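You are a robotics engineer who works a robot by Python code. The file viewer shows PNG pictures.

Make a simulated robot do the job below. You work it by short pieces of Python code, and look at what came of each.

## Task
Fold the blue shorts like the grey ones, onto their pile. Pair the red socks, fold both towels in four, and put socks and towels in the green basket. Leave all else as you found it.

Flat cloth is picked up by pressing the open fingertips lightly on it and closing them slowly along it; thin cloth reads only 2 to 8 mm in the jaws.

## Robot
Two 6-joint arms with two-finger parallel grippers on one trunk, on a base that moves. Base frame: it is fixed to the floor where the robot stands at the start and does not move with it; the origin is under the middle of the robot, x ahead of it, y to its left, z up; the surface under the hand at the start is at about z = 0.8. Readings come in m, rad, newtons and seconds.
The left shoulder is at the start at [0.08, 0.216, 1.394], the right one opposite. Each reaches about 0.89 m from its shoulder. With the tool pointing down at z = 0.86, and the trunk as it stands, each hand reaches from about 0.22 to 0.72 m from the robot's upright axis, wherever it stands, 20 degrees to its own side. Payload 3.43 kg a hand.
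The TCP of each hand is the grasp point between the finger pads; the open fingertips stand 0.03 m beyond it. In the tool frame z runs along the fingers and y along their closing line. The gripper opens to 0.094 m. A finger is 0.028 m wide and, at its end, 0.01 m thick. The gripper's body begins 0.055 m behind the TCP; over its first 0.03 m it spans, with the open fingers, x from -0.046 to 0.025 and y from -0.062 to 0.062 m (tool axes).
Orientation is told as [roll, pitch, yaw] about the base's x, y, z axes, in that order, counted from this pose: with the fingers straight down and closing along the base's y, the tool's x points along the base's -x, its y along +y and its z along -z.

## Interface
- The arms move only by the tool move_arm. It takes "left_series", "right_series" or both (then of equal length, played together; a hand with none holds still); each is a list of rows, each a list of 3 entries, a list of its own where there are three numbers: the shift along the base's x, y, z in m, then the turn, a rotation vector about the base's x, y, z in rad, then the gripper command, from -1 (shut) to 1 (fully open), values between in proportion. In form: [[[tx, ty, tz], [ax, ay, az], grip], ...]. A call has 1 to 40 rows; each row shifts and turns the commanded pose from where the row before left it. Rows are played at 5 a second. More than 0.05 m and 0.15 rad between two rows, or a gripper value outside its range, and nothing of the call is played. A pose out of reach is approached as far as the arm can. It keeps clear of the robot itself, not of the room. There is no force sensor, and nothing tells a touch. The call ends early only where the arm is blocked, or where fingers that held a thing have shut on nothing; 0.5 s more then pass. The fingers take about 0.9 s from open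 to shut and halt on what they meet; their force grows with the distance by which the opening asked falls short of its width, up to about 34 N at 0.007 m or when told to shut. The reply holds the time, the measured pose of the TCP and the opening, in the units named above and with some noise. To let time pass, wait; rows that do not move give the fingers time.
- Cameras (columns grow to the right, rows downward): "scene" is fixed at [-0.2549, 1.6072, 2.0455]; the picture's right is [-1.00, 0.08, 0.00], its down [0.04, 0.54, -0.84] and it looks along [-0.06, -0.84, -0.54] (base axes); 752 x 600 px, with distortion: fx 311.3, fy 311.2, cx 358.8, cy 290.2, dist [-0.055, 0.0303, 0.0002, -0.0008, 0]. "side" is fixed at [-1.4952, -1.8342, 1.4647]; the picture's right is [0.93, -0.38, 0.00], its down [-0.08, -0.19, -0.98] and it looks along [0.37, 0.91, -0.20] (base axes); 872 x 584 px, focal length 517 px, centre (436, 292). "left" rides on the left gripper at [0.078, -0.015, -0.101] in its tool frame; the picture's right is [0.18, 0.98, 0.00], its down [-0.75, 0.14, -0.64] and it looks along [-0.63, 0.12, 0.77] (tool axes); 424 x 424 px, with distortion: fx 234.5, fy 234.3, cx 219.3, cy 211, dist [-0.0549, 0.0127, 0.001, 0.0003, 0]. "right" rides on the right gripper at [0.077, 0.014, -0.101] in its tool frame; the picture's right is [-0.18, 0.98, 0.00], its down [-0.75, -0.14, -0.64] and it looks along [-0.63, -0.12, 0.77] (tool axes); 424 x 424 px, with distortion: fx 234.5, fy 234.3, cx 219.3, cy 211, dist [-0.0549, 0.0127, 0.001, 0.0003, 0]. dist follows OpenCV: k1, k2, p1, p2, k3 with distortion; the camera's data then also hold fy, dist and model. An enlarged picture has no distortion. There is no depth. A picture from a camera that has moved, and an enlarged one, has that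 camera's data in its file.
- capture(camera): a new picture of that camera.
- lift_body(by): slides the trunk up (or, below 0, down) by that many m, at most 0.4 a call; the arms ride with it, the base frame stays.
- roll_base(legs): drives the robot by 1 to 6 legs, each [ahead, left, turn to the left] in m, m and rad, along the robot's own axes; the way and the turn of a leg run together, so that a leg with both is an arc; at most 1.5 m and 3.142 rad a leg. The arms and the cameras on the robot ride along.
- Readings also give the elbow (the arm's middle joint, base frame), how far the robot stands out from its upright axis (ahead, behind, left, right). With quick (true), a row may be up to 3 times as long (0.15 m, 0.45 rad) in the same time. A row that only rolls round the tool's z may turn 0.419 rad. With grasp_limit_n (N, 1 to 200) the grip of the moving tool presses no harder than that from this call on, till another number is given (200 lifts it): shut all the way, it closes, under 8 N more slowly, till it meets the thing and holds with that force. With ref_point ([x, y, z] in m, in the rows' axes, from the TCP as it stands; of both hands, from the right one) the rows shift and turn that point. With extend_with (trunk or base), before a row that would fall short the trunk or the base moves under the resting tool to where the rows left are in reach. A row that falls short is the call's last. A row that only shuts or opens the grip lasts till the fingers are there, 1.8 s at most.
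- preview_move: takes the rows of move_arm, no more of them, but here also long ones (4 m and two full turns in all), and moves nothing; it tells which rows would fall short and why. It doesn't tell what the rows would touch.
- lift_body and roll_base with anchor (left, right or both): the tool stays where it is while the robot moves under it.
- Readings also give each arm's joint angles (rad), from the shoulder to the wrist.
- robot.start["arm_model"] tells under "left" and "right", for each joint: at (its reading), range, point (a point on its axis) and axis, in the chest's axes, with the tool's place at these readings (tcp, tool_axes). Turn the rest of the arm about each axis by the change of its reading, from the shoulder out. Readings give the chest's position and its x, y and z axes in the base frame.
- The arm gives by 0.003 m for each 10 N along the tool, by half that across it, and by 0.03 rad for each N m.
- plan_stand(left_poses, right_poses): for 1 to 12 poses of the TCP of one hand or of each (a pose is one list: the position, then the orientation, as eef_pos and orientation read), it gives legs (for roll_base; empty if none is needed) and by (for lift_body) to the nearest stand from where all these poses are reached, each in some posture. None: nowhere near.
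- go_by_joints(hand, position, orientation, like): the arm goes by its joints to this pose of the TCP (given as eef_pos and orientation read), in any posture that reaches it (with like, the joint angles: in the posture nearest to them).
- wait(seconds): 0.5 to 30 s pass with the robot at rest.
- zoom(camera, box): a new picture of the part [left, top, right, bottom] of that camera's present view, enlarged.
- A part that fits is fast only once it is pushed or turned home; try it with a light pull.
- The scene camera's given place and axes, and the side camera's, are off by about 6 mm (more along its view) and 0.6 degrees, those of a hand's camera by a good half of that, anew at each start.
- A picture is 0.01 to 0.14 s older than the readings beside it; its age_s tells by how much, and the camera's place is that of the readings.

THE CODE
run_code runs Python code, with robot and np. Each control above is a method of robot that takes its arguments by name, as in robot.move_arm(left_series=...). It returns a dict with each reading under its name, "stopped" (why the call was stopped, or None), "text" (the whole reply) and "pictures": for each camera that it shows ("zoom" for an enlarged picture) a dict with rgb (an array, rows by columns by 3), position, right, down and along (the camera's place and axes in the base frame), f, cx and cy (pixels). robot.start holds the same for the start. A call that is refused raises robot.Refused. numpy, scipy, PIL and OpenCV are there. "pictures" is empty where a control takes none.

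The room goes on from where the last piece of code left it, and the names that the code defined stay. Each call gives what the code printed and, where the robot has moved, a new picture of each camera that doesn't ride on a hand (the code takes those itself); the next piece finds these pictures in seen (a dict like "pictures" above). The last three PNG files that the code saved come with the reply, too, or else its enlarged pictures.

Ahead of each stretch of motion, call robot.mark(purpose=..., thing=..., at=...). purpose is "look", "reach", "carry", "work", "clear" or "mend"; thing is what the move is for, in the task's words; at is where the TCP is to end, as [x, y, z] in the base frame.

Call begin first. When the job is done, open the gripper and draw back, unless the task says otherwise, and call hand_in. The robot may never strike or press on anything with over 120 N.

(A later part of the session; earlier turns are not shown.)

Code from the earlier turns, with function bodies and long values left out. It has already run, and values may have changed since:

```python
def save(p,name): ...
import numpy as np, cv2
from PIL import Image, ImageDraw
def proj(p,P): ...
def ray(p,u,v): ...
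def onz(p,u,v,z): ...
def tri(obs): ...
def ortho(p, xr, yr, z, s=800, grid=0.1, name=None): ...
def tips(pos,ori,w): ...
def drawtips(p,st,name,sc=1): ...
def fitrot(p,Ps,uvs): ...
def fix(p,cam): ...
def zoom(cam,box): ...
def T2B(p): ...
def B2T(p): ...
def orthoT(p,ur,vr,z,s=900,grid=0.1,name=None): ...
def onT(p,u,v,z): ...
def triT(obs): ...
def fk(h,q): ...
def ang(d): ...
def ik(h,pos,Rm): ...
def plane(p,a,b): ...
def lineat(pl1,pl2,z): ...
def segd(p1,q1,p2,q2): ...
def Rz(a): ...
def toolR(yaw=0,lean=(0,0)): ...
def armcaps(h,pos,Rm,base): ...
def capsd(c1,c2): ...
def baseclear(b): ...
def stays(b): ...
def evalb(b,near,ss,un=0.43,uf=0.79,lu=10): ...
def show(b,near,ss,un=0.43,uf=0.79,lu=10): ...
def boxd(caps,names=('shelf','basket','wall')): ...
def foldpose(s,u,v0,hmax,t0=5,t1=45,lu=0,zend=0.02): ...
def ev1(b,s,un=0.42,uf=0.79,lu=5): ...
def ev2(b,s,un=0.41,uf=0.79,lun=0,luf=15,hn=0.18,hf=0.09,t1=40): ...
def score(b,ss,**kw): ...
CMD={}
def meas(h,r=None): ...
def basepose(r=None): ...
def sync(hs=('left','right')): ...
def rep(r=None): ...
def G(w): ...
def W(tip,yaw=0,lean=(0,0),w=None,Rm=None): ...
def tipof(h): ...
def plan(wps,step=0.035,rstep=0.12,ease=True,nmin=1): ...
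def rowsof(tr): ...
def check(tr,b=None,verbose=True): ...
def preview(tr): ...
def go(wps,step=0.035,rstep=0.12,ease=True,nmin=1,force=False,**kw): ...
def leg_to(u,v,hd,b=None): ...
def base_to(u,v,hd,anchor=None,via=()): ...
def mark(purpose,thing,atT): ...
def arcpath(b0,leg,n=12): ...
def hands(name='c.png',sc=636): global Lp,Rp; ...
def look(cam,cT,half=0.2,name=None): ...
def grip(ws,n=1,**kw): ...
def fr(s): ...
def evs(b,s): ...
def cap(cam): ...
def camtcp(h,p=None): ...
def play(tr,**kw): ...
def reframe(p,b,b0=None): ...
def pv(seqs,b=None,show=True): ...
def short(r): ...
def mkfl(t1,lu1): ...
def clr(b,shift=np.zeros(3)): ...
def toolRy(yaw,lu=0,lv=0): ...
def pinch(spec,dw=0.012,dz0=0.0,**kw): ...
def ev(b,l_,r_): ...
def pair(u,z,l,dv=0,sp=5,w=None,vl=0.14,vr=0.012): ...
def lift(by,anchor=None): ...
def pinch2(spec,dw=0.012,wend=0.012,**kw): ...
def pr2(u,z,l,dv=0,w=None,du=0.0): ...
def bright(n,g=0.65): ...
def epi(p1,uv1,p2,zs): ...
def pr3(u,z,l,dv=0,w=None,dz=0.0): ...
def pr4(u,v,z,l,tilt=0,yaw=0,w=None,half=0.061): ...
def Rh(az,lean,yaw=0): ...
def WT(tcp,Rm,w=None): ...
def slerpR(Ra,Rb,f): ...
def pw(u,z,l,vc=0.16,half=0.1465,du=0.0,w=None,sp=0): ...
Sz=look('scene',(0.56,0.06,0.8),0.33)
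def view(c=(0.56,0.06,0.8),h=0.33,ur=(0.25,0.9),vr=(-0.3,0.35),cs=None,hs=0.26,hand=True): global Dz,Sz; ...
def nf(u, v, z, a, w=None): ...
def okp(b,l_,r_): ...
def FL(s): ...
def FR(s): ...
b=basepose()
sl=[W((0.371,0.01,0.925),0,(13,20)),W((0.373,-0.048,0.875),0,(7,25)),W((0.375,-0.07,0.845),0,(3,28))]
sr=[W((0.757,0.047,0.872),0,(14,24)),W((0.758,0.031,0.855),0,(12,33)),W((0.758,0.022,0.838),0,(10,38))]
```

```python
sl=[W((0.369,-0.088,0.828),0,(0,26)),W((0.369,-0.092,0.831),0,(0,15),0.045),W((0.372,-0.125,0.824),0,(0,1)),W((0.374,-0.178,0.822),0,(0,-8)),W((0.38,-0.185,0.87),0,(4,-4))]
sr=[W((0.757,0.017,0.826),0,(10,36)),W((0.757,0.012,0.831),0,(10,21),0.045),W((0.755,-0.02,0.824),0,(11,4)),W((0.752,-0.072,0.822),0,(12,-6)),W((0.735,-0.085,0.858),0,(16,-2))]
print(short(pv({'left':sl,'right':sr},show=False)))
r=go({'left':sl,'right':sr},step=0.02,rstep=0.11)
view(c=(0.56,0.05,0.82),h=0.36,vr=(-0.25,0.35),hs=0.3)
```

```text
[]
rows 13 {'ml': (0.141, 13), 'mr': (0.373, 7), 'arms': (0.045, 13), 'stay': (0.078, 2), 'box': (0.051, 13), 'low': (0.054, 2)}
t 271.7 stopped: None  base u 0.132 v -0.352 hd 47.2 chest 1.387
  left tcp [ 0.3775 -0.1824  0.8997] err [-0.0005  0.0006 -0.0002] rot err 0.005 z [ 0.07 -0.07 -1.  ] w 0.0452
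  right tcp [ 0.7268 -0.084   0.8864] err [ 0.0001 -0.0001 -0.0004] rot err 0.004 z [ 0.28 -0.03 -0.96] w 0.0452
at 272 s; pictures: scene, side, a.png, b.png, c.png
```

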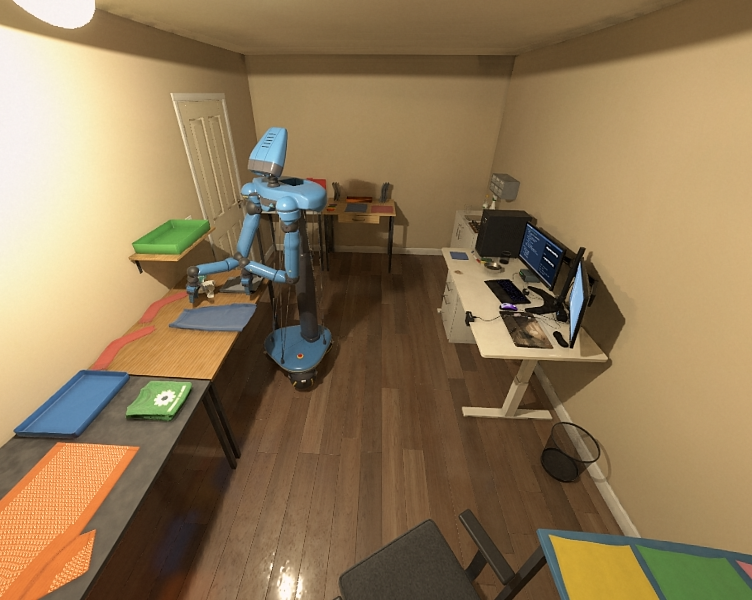

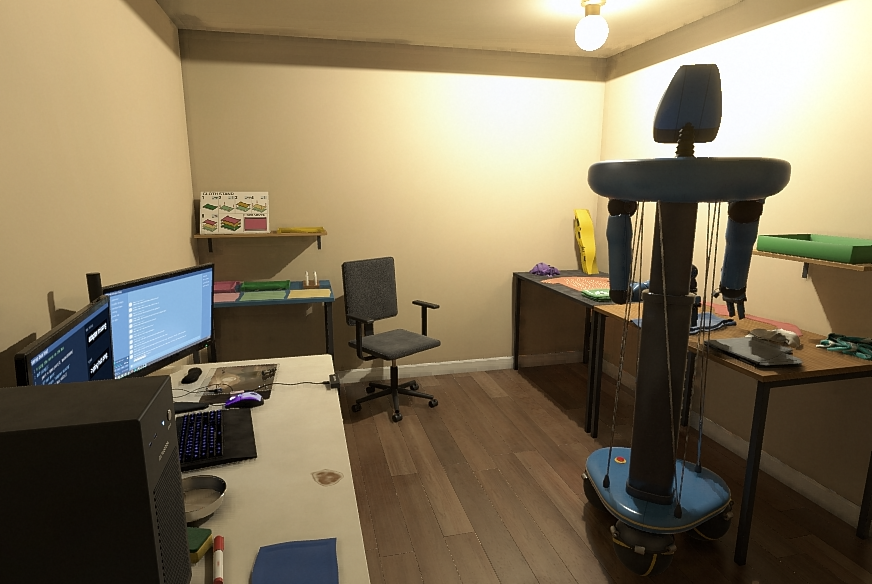

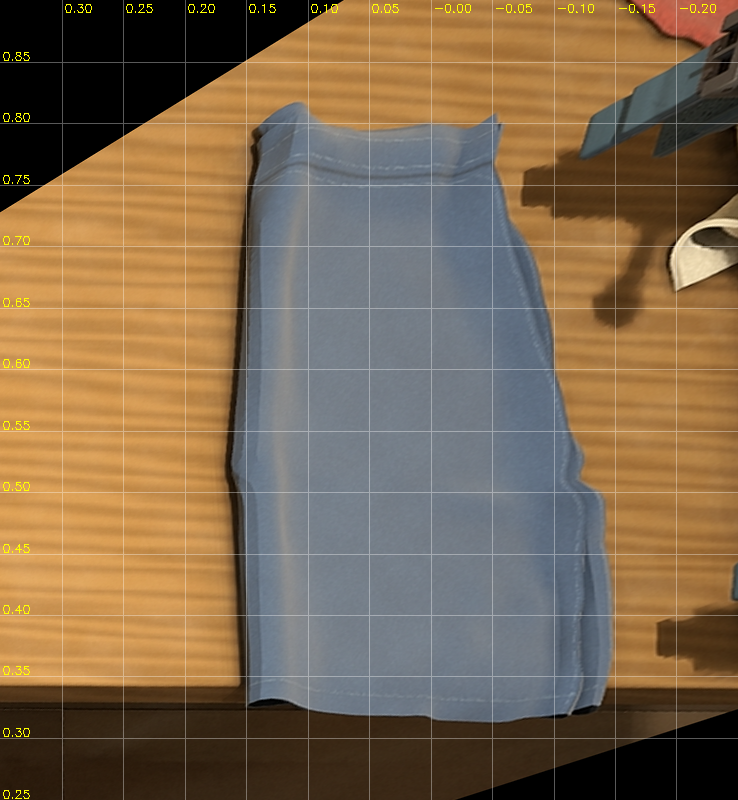

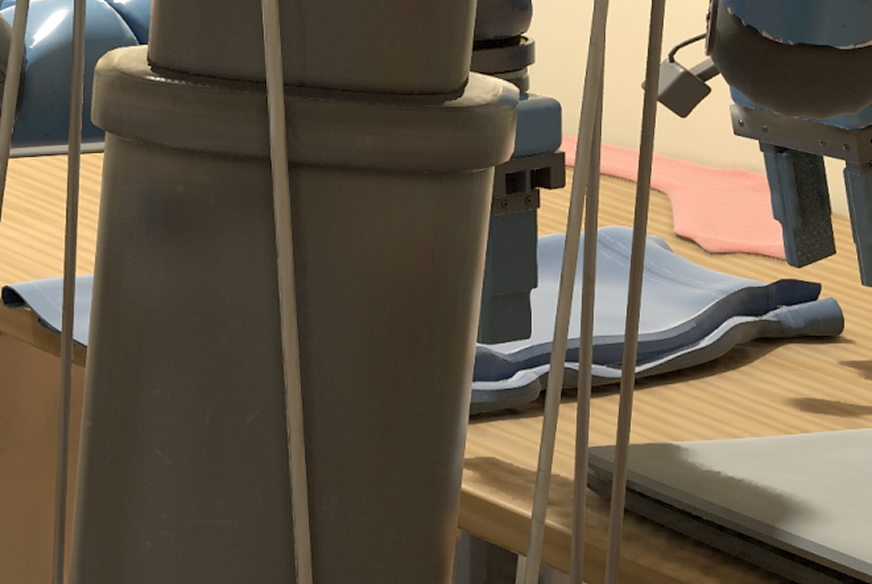

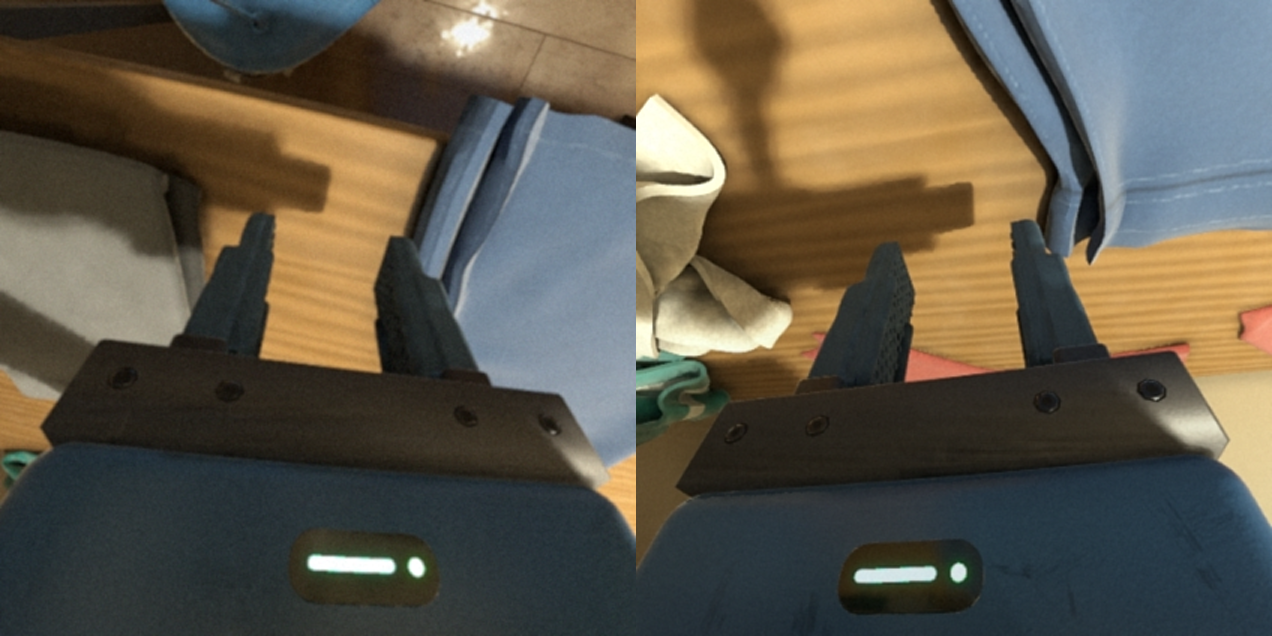

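```python
def ph(u,z,l,vc=0.012,half=0.093,w=None,du=0.0,sp=0):
    return W((u,vc+half,z),-90,(l,-sp),w),W((u+du,vc-half,z),90,(l,sp),w)
for ub,ch in [(-0.28,1.387),(-0.28,1.42),(-0.22,1.387)]:
    b=(ub,0.012,0,ch); print(b)
    for args in [(0.30,0.80,70),(0.365,0.825,70),(0.36,0.95,65),(0.33,1.1,65),(0.29,1.22,72),(0.28,1.25,76),(0.28,1.1,52),(0.29,1.0,33),(0.33,0.9,12)]:
        l_,r_=ph(*args); print('  ',args,ev(b,l_,r_),short(pv({'left':[l_],'right':[r_]},b=b,show=False)))
b0=basepose()
for f in np.linspace(0,1,6):
    lg=np.array(leg_to(-0.28,0.012,0))*f; th=lg[2]; Vm=np.array([[np.sin(th),-(1-np.cos(th))],[1-np.cos(th),np.sin(th)]])/th if abs(th)>1e-6 else np.eye(2)
    d=Rz(b0[2])[:2,:2]@Vm@lg[:2]; b=(b0[0]+d[0],b0[1]+d[1],b0[2]+th,b0[3])
    print(np.round(b,3),[ (reframe(CMD[h],b0,b)[0]).round(3) for h in ('left','right')],round(baseclear(b),3))
```

```text
(-0.28, 0.012, 0, 1.387)
   (0.3, 0.8, 70) [0.741 0.741 0.086 0.131 0.039 0.578 0.552 0.112] []
   (0.365, 0.825, 70) [0.635 0.635 0.086 0.133 0.063 0.515 0.486 0.06 ] []
   (0.36, 0.95, 65) [0.841 0.841 0.086 0.133 0.051 0.453 0.42  0.15 ] []
   (0.33, 1.1, 65) [0.408 0.408 0.086 0.131 0.06  0.438 0.404 0.297] []
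   (0.29, 1.22, 72) [0.134 0.134 0.086 0.13  0.075 0.475 0.444 0.41 ] []
   (0.28, 1.25, 76) [0.079 0.079 0.086 0.129 0.075 0.488 0.457 0.434] []
   (0.28, 1.1, 52) [0.273 0.273 0.086 0.13  0.066 0.483 0.452 0.34 ] []
   (0.29, 1.0, 33) [0.353 0.353 0.086 0.141 0.08  0.467 0.44  0.269] []
   (0.33, 0.9, 12) [0.341 0.341 0.086 0.187 0.084 0.41  0.379 0.171] []
(-0.28, 0.012, 0, 1.42)
   (0.3, 0.8, 70) [0.513 0.513 0.086 0.132 0.045 0.578 0.552 0.112] []
   (0.365, 0.825, 70) [0.422 0.422 0.086 0.138 0.076 0.515 0.486 0.06 ] []
   (0.36, 0.95, 65) [0.942 0.942 0.086 0.135 0.052 0.453 0.42  0.15 ] []
   (0.33, 1.1, 65) [0.47  0.47  0.086 0.133 0.053 0.438 0.404 0.297] []
   (0.29, 1.22, 72) [0.172 0.172 0.086 0.129 0.059 0.475 0.444 0.41 ] []
   (0.28, 1.25, 76) [0.114 0.114 0.086 0.128 0.059 0.488 0.457 0.434] []
   (0.28, 1.1, 52) [0.324 0.324 0.086 0.132 0.054 0.483 0.452 0.34 ] []
   (0.29, 1.0, 33) [0.453 0.453 0.086 0.14  0.077 0.467 0.44  0.269] []
   (0.33, 0.9, 12) [0.437 0.437 0.086 0.187 0.083 0.41  0.379 0.171] []
(-0.22, 0.012, 0, 1.387)
   (0.3, 0.8, 70) [0.948 0.948 0.086 0.114 0.046 0.578 0.552 0.112] []
   (0.365, 0.825, 70) [0.891 0.891 0.086 0.133 0.038 0.515 0.486 0.06 ] []
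   (0.36, 0.95, 65) [0.677 0.677 0.086 0.141 0.038 0.453 0.42  0.15 ] []
   (0.33, 1.1, 65) [0.244 0.244 0.086 0.134 0.038 0.438 0.404 0.297] []
   (0.29, 1.22, 72) [-0.03  -0.03   0.086  0.121  0.047  0.475  0.444  0.41 ] [('left', 'row 1 (row 1: joint 3 at its end (1 is at the shoulder); short by 0.05'), ('right', 'row 1 (row 1: joint 3 at its end (1 is at the shoulder); short by 0.01')]
   (0.28, 1.25, 76) [-0.082 -0.082  0.086  0.118  0.048  0.488  0.457  0.423] [('left', 'row 1 (row 1: joint 3 at its end (1 is at the shoulder); short by 0.10'), ('right', 'row 1 (row 1: joint 3 at its end (1 is at the shoulder); short by 0.03')]
   (0.28, 1.1, 52) [0.109 0.109 0.086 0.129 0.04  0.483 0.452 0.34 ] []
   (0.29, 1.0, 33) [0.304 0.304 0.086 0.13  0.052 0.467 0.44  0.269] []
   (0.33, 0.9, 12) [0.259 0.259 0.086 0.155 0.083 0.41  0.379 0.171] []
[ 0.132 -0.352  0.824  1.387] [array([ 0.378, -0.183,  0.9  ]), array([ 0.727, -0.084,  0.887])] 0.045
[ 0.028 -0.309  0.659  1.387] [array([ 0.298, -0.182,  0.9  ]), array([ 0.658, -0.142,  0.887])] 0.1
[-0.068 -0.249  0.494  1.387] [array([ 0.219, -0.168,  0.9  ]), array([ 0.581, -0.187,  0.887])] 0.195
[-0.153 -0.174  0.329  1.387] [array([ 0.144, -0.141,  0.9  ]), array([ 0.498, -0.22 ,  0.887])] 0.305
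[-0.224 -0.086  0.165  1.387] [array([ 0.074, -0.103,  0.9  ]), array([ 0.41 , -0.238,  0.887])] 0.418
[-0.28   0.012  0.     1.387] [array([ 0.011, -0.053,  0.9  ]), array([ 0.321, -0.242,  0.887])] 0.457
at 272 s; pictures: scene, side
```

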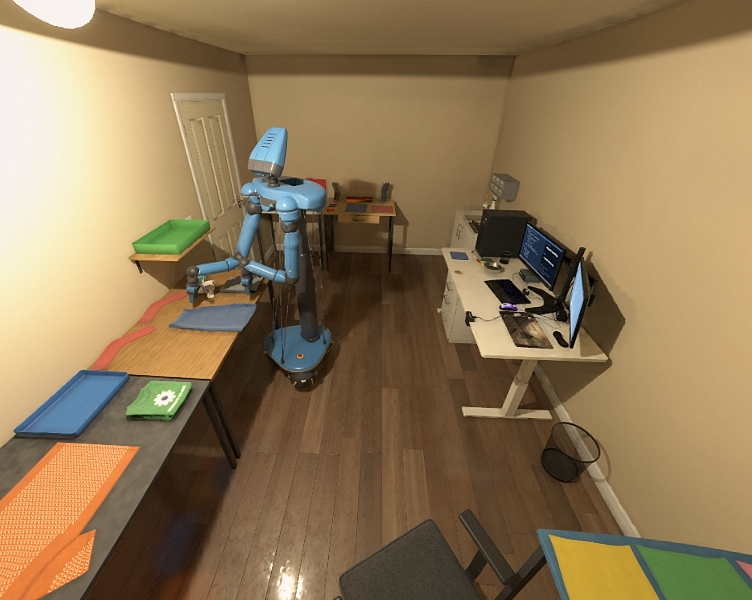

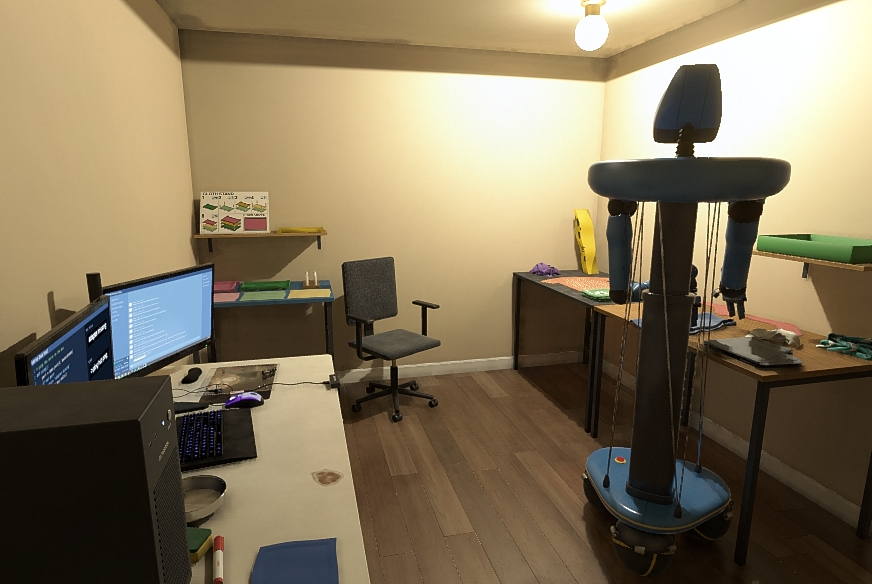

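```python
mark('reach','hems of the blue shorts',(0.335,0.105,0.825))
base_to(-0.295,0.012,0)
l1,r1=ph(0.275,0.812,70,w=0.06)
sl=[W((0.14,0.05,0.85),-70,(35,0),0.06),l1]; sr=[W((0.28,-0.15,0.84),30,(42,0),0.06),r1]
print(short(pv({'left':sl,'right':sr},show=False)))
r=go({'left':sl,'right':sr},step=0.04,rstep=0.14)
view(c=(0.45,0.02,0.82),h=0.3,ur=(0.2,0.85),vr=(-0.25,0.3),cs=(0.33,0.02,0.81),hs=0.2)
```

```text
t 275.5 stopped: None  base u -0.294 v 0.023 hd -0.6 chest 1.387
  left tcp [-0.0025 -0.0457  0.8999] err [0. 0. 0.] rot err 0.000 z [-0.01 -0.1  -0.99] w 0.0452
  right tcp [ 0.3049 -0.2373  0.8875] err [0. 0. 0.] rot err 0.000 z [ 0.16 -0.23 -0.96] w 0.0452
[]
rows 20 {'ml': (0.142, 0), 'mr': (0.423, 0), 'arms': (0.045, 0), 'stay': (0.038, 16), 'box': (0.415, 0), 'low': (0.126, 2)}
t 280.1 stopped: None  base u -0.294 v 0.023 hd -0.6 chest 1.387
  left tcp [0.2471 0.1038 0.8227] err [ 0.0003 -0.0012  0.0004] rot err 0.005 z [ 0.94  0.   -0.34] w 0.0604
  right tcp [ 0.2473 -0.0814  0.8226] err [ 0.0005 -0.0004  0.0003] rot err 0.006 z [ 0.94 -0.   -0.35] w 0.0600
at 280 s; pictures: scene, side, a.png, b.png, c.png
```

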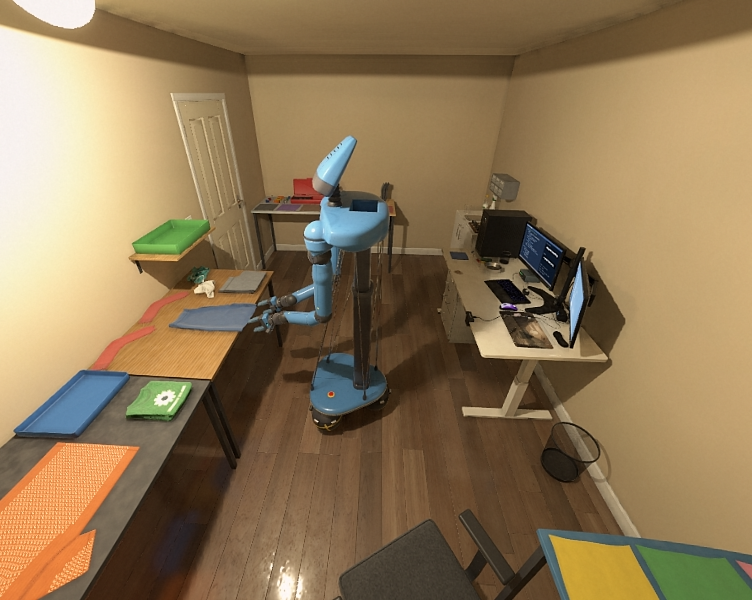

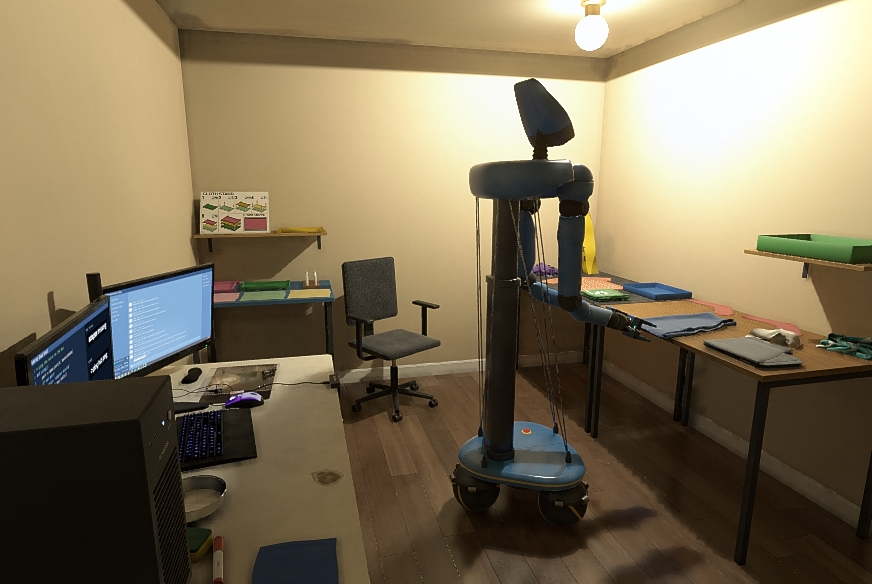

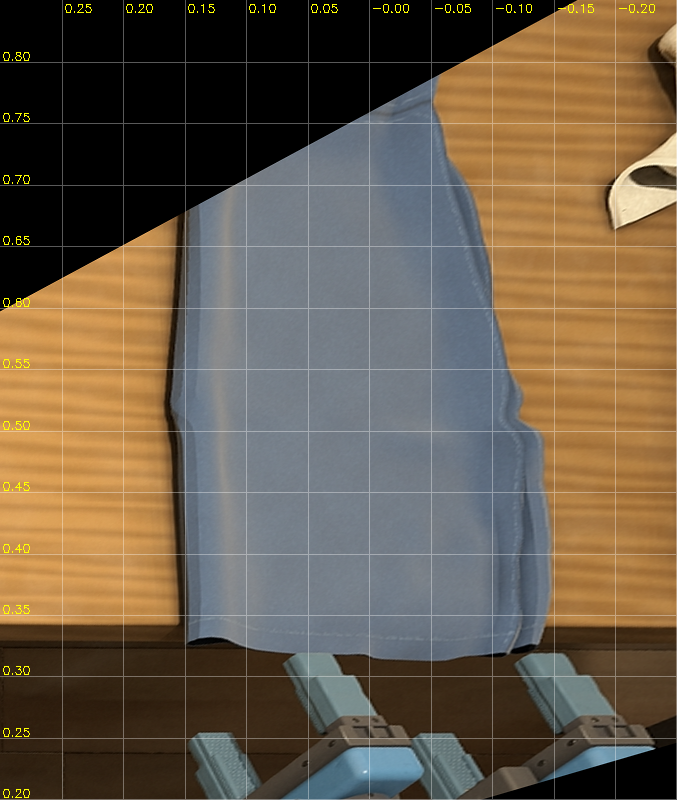

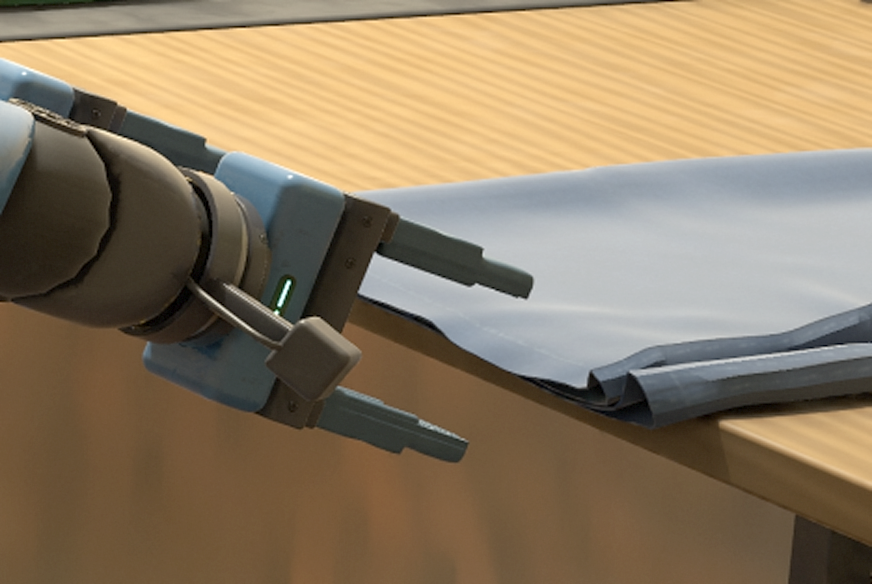

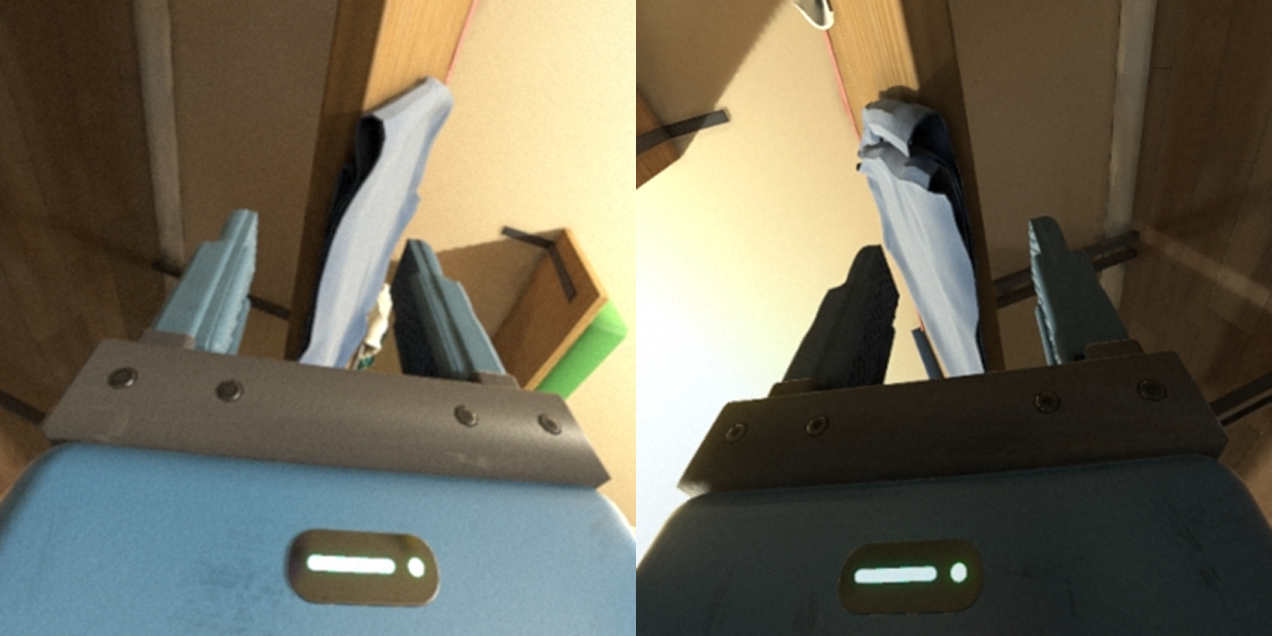

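```python
La=zoom('left',[170,50,310,250]); Ra=zoom('right',[130,50,270,250])
Image.fromarray(np.hstack([cv2.resize(p['rgb'],None,fx=1.6,fy=1.6,interpolation=cv2.INTER_CUBIC) for p in (La,Ra)])).save('c.png'); bright('c.png',0.6); print(La['rgb'].shape)
S2=look('scene',(0.33,0.02,0.81),0.14,'a.png'); D2=look('side',(0.33,0.0,0.81),0.13,'b.png'); bright('b.png',0.6)
```

```text
(424, 424, 3)
at 280 s; pictures: c.png, a.png, b.png
```

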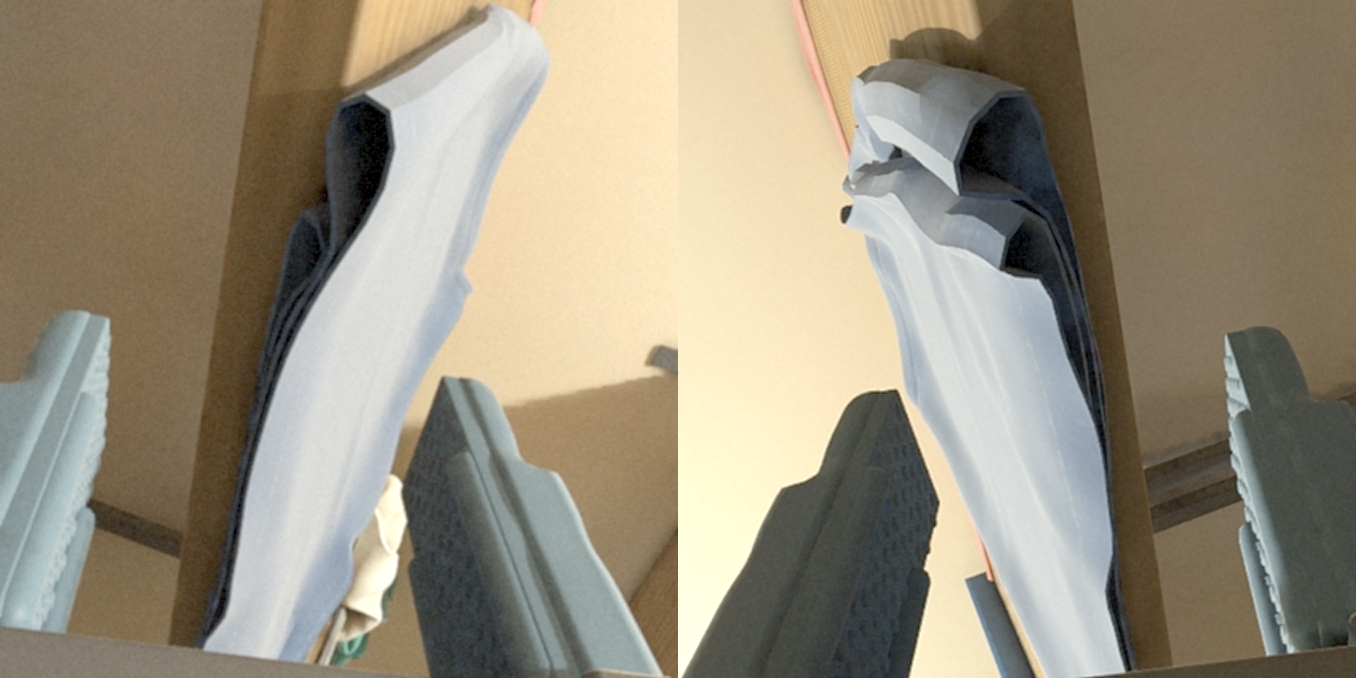

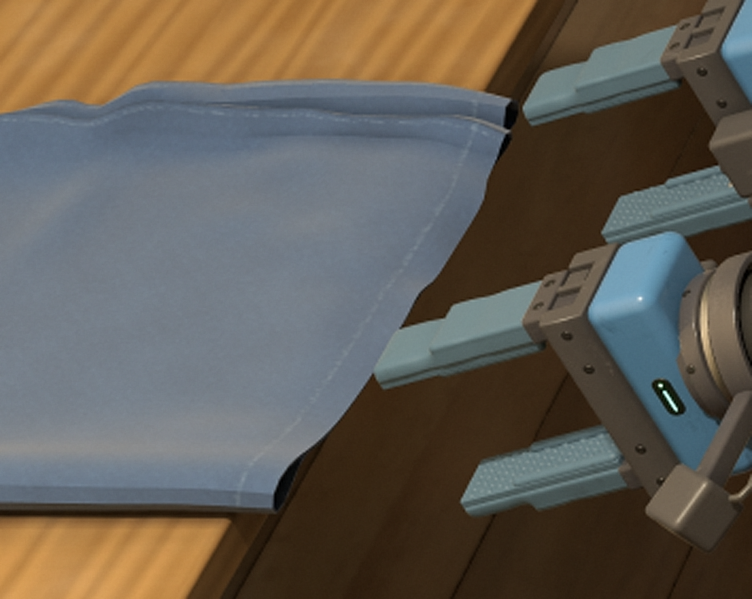

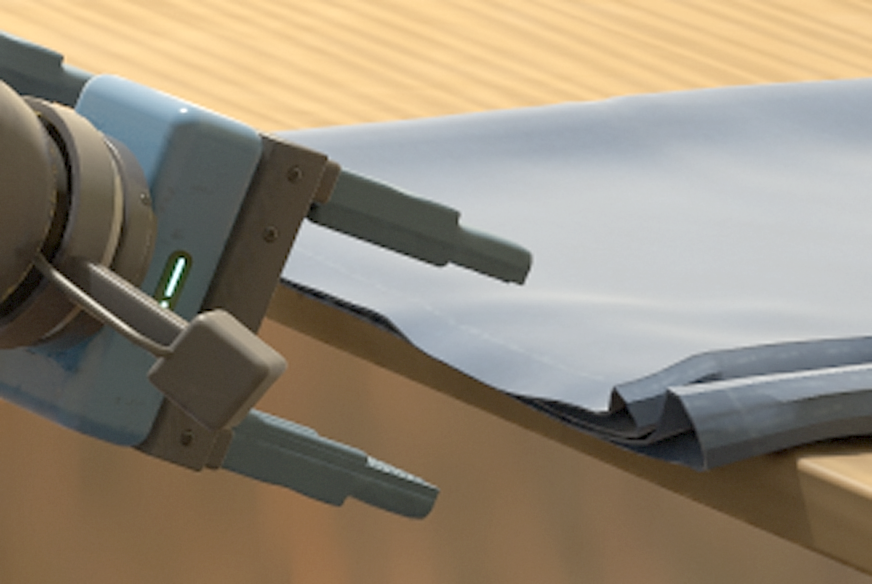

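```python
q=1/1.6
print('F inner',triT([(La,362*q,97*q),(S2,277,500)]))
print('F outer',triT([(Ra,325*q,268*q),(S2,510,132),(D2,612,388)]))
print('N outer top',triT([(Ra,280*q,195*q),(D2,668,388)]),'N outer low',triT([(Ra,347*q,92*q),(D2,706,468)]))
def onU(p,x,y,u):
    o=B2T(p['position']); a=onT(p,x,y,o[2]-0.1) ; d=a-o
    return o+d*(u-o[0])/d[0]
for nm,p,x,y in [('edge',La,347,70),('edge',La,355,10),('edge R',Ra,305,20)]:
    print(nm,onT(p,x*q,y*q,0.8),onU(p,x*q,y*q,0.342))
print('scene edge',onT(S2,230,520,0.8),onT(S2,165,598,0.8),onT(S2,510,80,0.8))
for nm,p,x,y in [('N inner',La,303,212),('low',La,280,280),('low',La,255,400),('low',La,232,520),('low R',Ra,385,200),('low R',Ra,415,330),('low R',Ra,432,480)]:
    print(nm,onU(p,x*q,y*q,0.32).round(3),onU(p,x*q,y*q,0.33).round(3))
```

```text
F inner (array([0.3227, 0.1538, 0.8086]), array([0.0027, 0.0027]))
F outer (array([ 0.3126, -0.1016,  0.8114]), array([0.0018, 0.001 , 0.0012]))
N outer top (array([ 0.3153, -0.119 ,  0.8167]), array([0.0009, 0.0009])) N outer low (array([ 0.3191, -0.1328,  0.7973]), array([0.0011, 0.0011]))
edge [0.3322 0.1582 0.8   ] [0.342  0.157  0.7977]
edge [0.3281 0.1688 0.8   ] [0.342  0.1679 0.7966]
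edge R [ 0.3348 -0.1446  0.8   ] [ 0.342  -0.1441  0.7983]
scene edge [0.3441 0.1531 0.8   ] [0.3518 0.2006 0.8   ] [ 0.3331 -0.1552  0.8   ]
N inner [0.32  0.132 0.8  ] [0.33  0.129 0.797]
low [0.32  0.116 0.798] [0.33  0.112 0.795]
low [0.32  0.084 0.798] [0.33  0.078 0.795]
low [0.32  0.044 0.798] [0.33  0.037 0.795]
low R [ 0.32  -0.111  0.795] [ 0.33  -0.108  0.792]
low R [ 0.32  -0.08   0.793] [ 0.33  -0.075  0.79 ]
low R [ 0.32  -0.036  0.796] [ 0.33  -0.028  0.794]
at 280 s; pictures: none, as the robot has not moved
```

```python
def lowp(P,l,w,**kw):
    a=np.radians(l); h=max(w,0.008)/2
    return ph(P[0]+h*np.cos(a),P[1]+h*np.sin(a),l,w=w,**kw)
ps=[lowp((0.305,0.778),70,0.06),lowp((0.329,0.785),70,0.055),lowp((0.334,0.809),70,0.05),lowp((0.343,0.813),70,0.046),lowp((0.355,0.813),70,0.04)]
sq={'left':[p[0] for p in ps],'right':[p[1] for p in ps]}
print(short(pv(sq,show=False)))
r=go(sq,step=[0.025,0.018,0.014,0.012,0.012])
hands(); D2=look('side',(0.33,0.0,0.81),0.13,'b.png'); bright('b.png',0.6);S2=look('scene',(0.33,0.02,0.81),0.16,'a.png')
```

```text
[]
rows 8 {'ml': (0.603, 4), 'mr': (0.614, 4), 'arms': (0.086, 8), 'stay': (0.038, 0), 'box': (0.484, 8), 'low': (0.065, 8)}
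t 282.8 stopped: None  base u -0.294 v 0.023 hd -0.6 chest 1.387
  left tcp [0.334  0.1039 0.8425] err [ 0.0003 -0.0011  0.0004] rot err 0.006 z [ 0.94  0.   -0.34] w 0.0392
  right tcp [ 0.3344 -0.0816  0.8417] err [ 0.0008 -0.0006 -0.0004] rot err 0.006 z [ 0.94 -0.   -0.35] w 0.0392
at 283 s; pictures: scene, side, c.png, b.png, a.png
```

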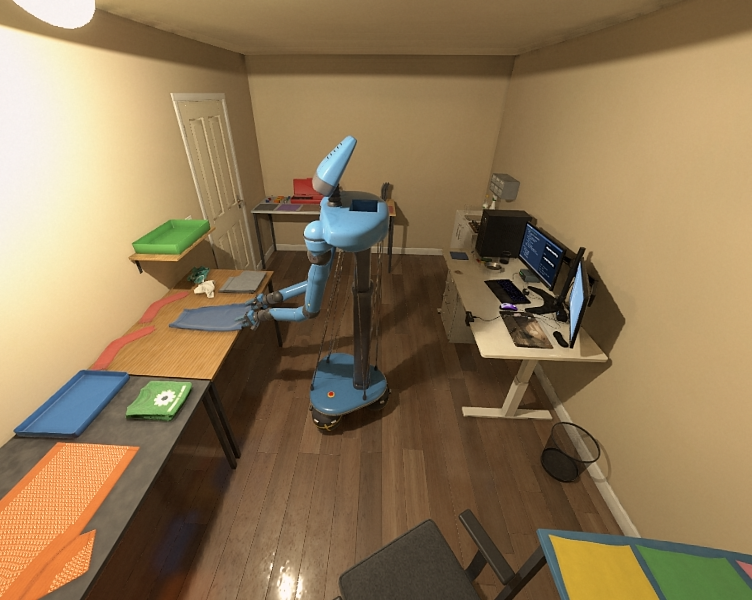

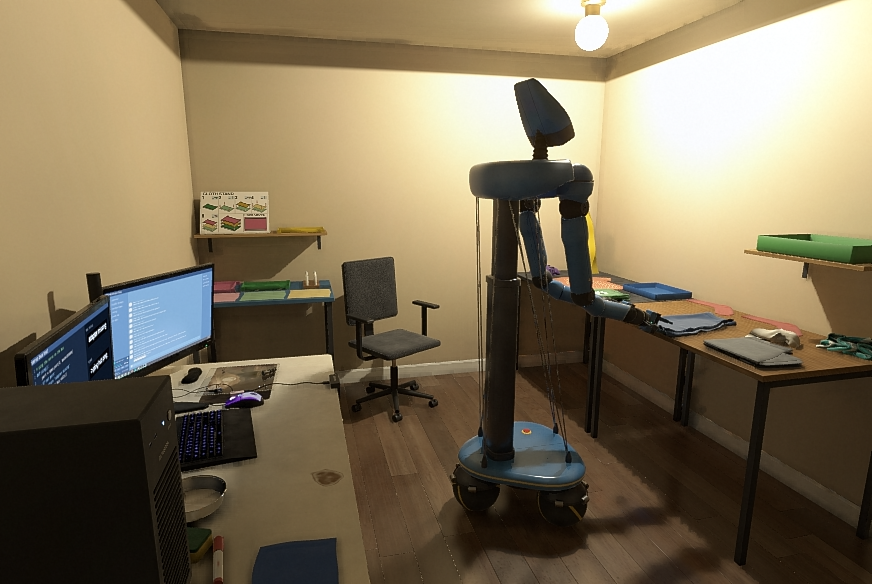

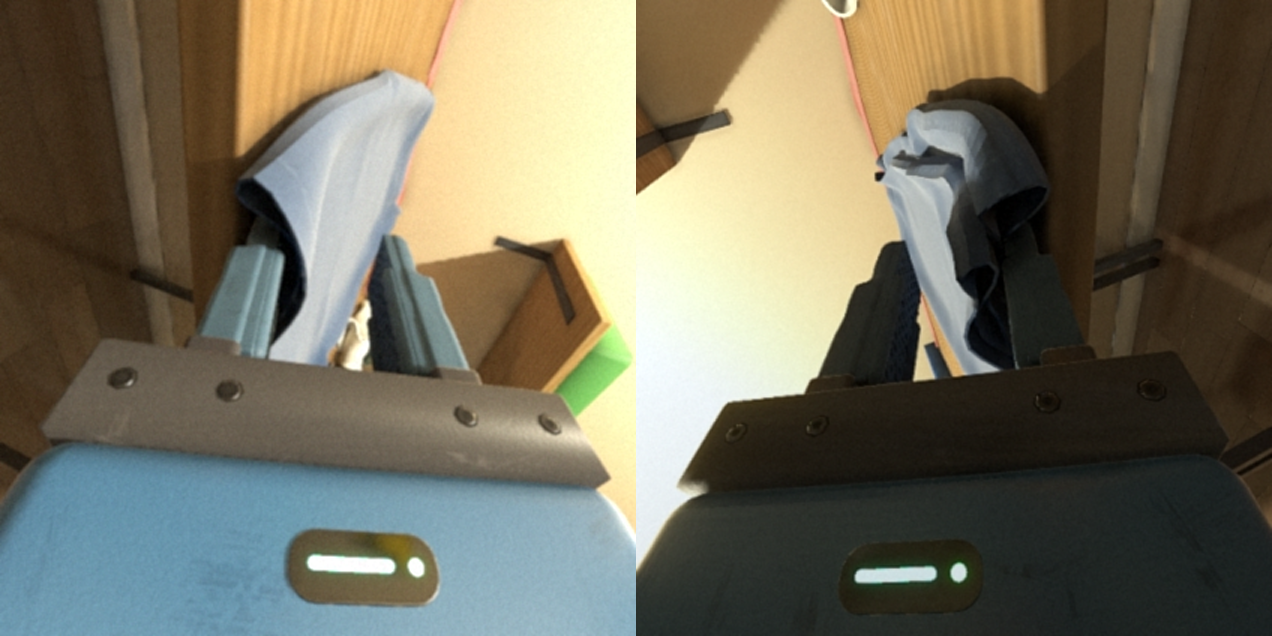

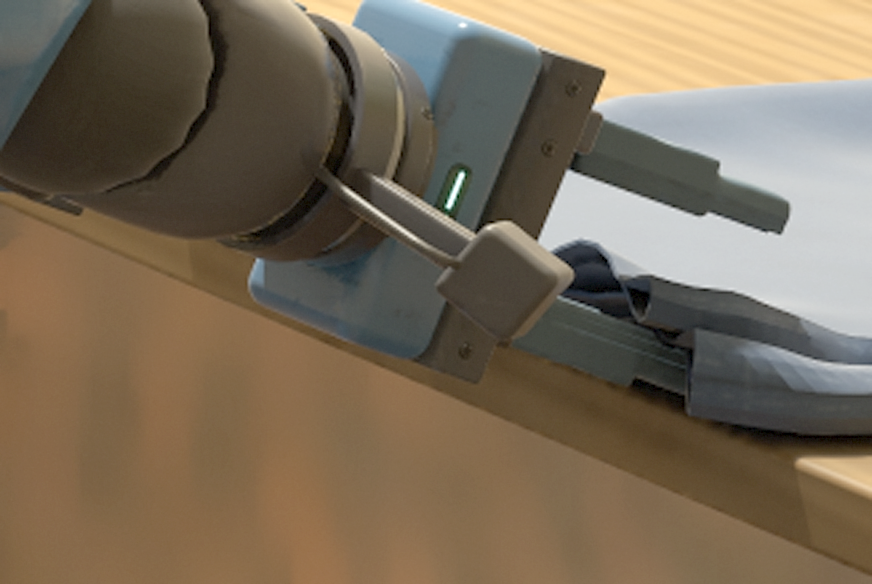

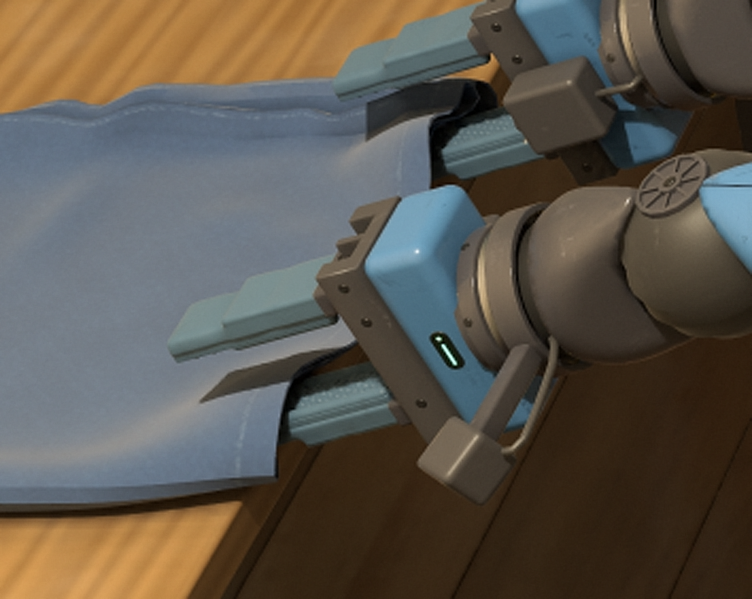

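```python
r=grip({'left':0.0,'right':0.0},n=1)
mark('work','turn the folded blue shorts waist-near',(0.74,0.2,0.85))
ps=[ph(0.36,0.90,66),ph(0.35,1.0,62)]
sq={'left':[p[0] for p in ps],'right':[p[1] for p in ps]}
r=go(sq,step=0.035)
hands(); D2=look('side',(0.45,0.0,0.92),0.33,'b.png'); bright('b.png',0.6);S2=look('scene',(0.45,0.02,0.92),0.33,'a.png')
```

```text
t 283.8 stopped: None  base u -0.294 v 0.023 hd -0.6 chest 1.387
  left tcp [0.334  0.1039 0.842 ] err [ 0.0003 -0.0011 -0.0001] rot err 0.005 z [ 0.94  0.   -0.34] w 0.0060
  right tcp [ 0.3345 -0.0816  0.8419] err [ 0.0009 -0.0006 -0.0002] rot err 0.006 z [ 0.94 -0.   -0.35] w 0.0068
rows 6 {'ml': (0.625, 0), 'mr': (0.634, 0), 'arms': (0.086, 4), 'stay': (0.058, 4), 'box': (0.408, 6), 'low': (0.065, 0)}
t 286.4 stopped: None  base u -0.294 v 0.023 hd -0.6 chest 1.387
  left tcp [0.3237 0.1038 1.0143] err [ 0.0002 -0.0012  0.0002] rot err 0.002 z [ 0.88  0.   -0.47] w 0.0060
  right tcp [ 0.3245 -0.0817  1.0131] err [ 0.001  -0.0007 -0.001 ] rot err 0.005 z [ 0.88  0.   -0.47] w 0.0068
at 289 s; pictures: scene, side, c.png, b.png, a.png
```

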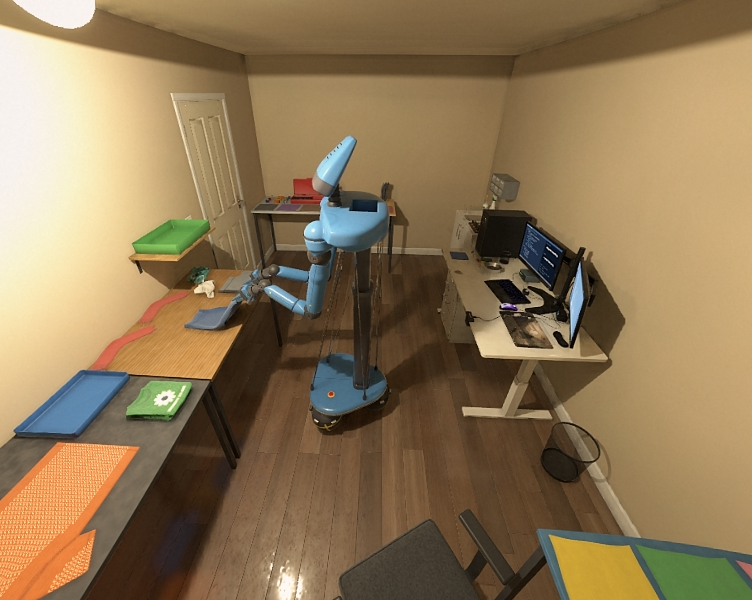

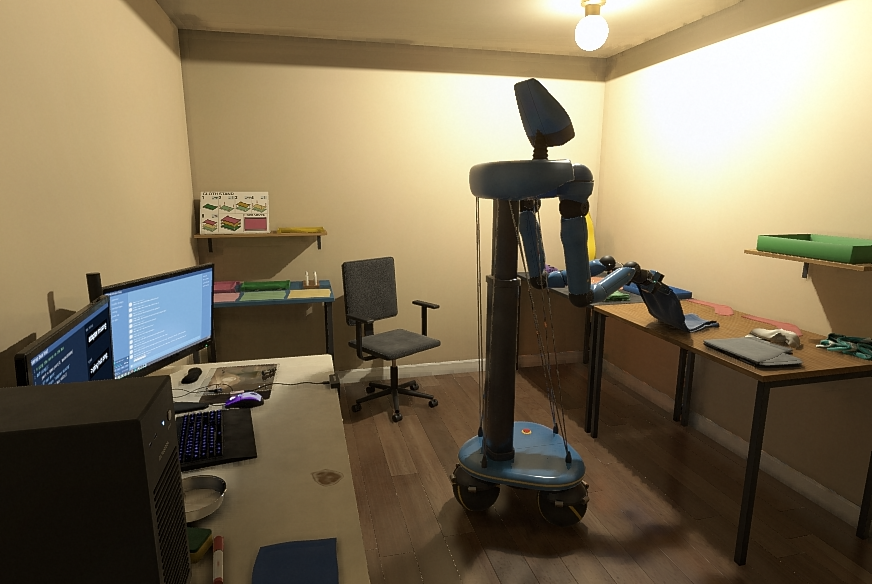

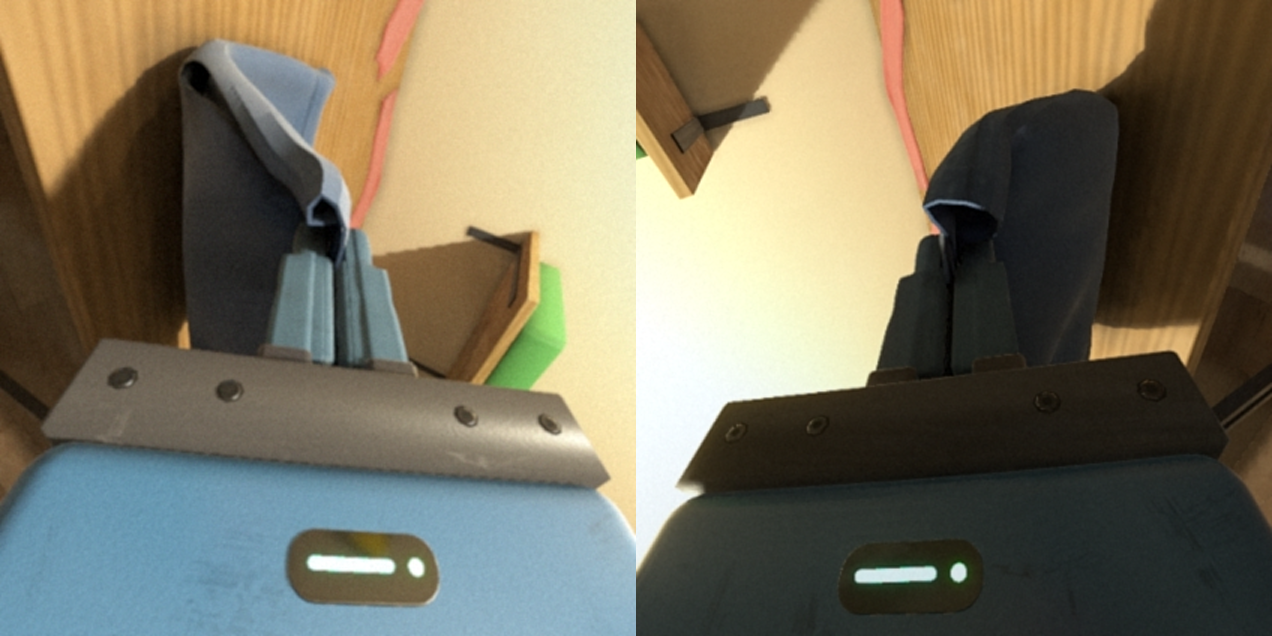

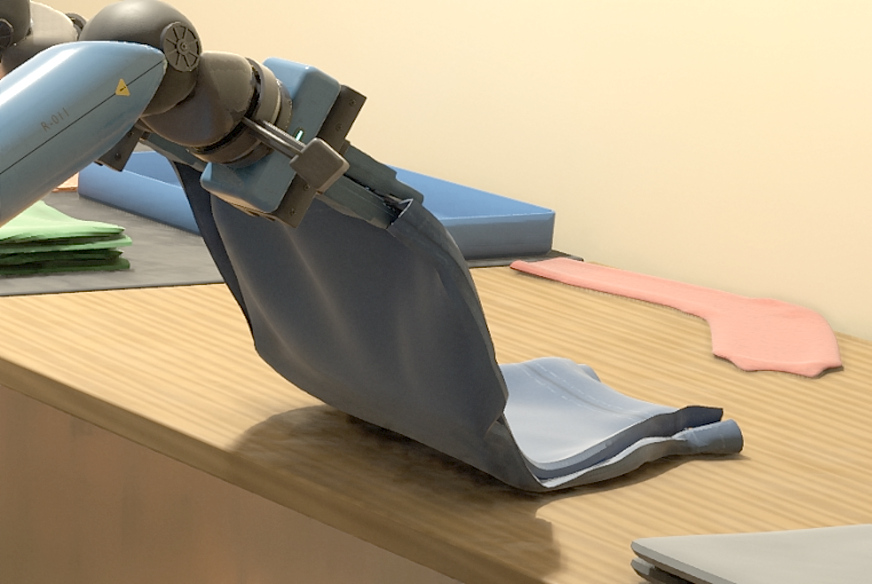

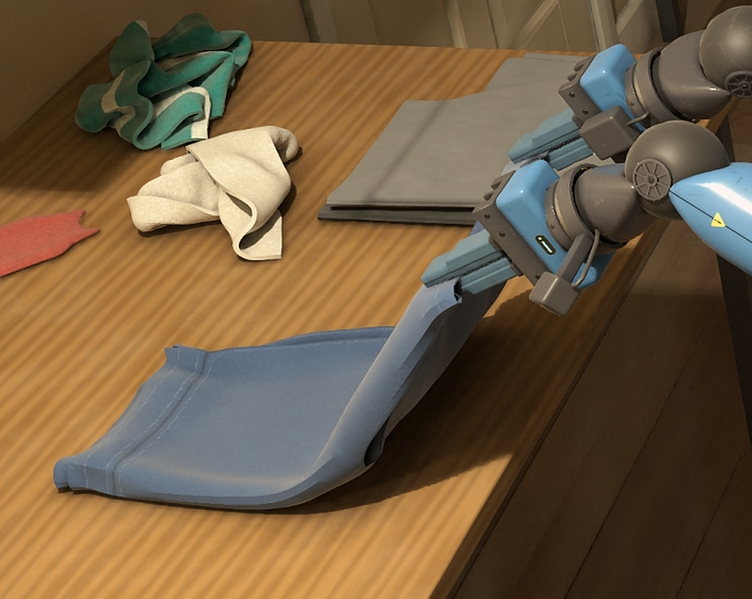

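```python
b=basepose()
for args in [(0.31,1.15,70),(0.275,1.26,80),(0.27,1.27,83),(0.265,1.255,80),(0.26,1.245,80),(0.26,1.15,64),(0.265,1.05,43)]:
    for vc_ in (0.012,0.06,0.1):
        l_,r_=ph(*args,vc=vc_); print(args,vc_,ev(b,l_,r_)[:5],short(pv({'left':[l_],'right':[r_]},show=False)))
```

```text
(0.31, 1.15, 70) 0.012 [0.322 0.313 0.086 0.129 0.064] []
(0.31, 1.15, 70) 0.06 [0.272 0.375 0.086 0.138 0.066] []
(0.31, 1.15, 70) 0.1 [0.246 0.441 0.086 0.144 0.068] []
(0.275, 1.26, 80) 0.012 [0.106 0.093 0.086 0.127 0.076] []
(0.275, 1.26, 80) 0.06 [0.048 0.164 0.086 0.139 0.072] []
(0.275, 1.26, 80) 0.1 [0.018 0.238 0.086 0.15  0.07 ] []
(0.27, 1.27, 83) 0.012 [0.089 0.076 0.086 0.125 0.072] []
(0.27, 1.27, 83) 0.06 [0.03  0.148 0.086 0.137 0.07 ] []
(0.27, 1.27, 83) 0.1 [-0.     0.222  0.086  0.147  0.068] [('left', 'row 1 (row 1: joint 3 at its end (1 is at the shoulder); short by 0.00')]
(0.265, 1.255, 80) 0.012 [0.084 0.07  0.086 0.124 0.069] []
(0.265, 1.255, 80) 0.06 [0.024 0.142 0.086 0.136 0.067] []
(0.265, 1.255, 80) 0.1 [-0.007  0.217  0.086  0.145  0.066] [('left', 'row 1 (row 1: joint 3 at its end (1 is at the shoulder); short by 0.01')]
(0.26, 1.245, 80) 0.012 [0.081 0.067 0.086 0.122 0.06 ] []
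(0.26, 1.245, 80) 0.06 [0.021 0.139 0.086 0.134 0.06 ] []
(0.26, 1.245, 80) 0.1 [-0.01   0.214  0.086  0.142  0.061] [('left', 'row 1 (row 1: joint 3 at its end (1 is at the shoulder); short by 0.01')]
(0.26, 1.15, 64) 0.012 [0.177 0.165 0.086 0.125 0.053] []
(0.26, 1.15, 64) 0.06 [0.121 0.232 0.086 0.134 0.054] []
(0.26, 1.15, 64) 0.1 [0.093 0.303 0.086 0.14  0.057] []
(0.265, 1.05, 43) 0.012 [0.38  0.372 0.086 0.131 0.07 ] []
(0.265, 1.05, 43) 0.06 [0.331 0.398 0.086 0.14  0.071] []
(0.265, 1.05, 43) 0.1 [0.307 0.392 0.086 0.146 0.071] []
at 289 s; pictures: scene, side
```

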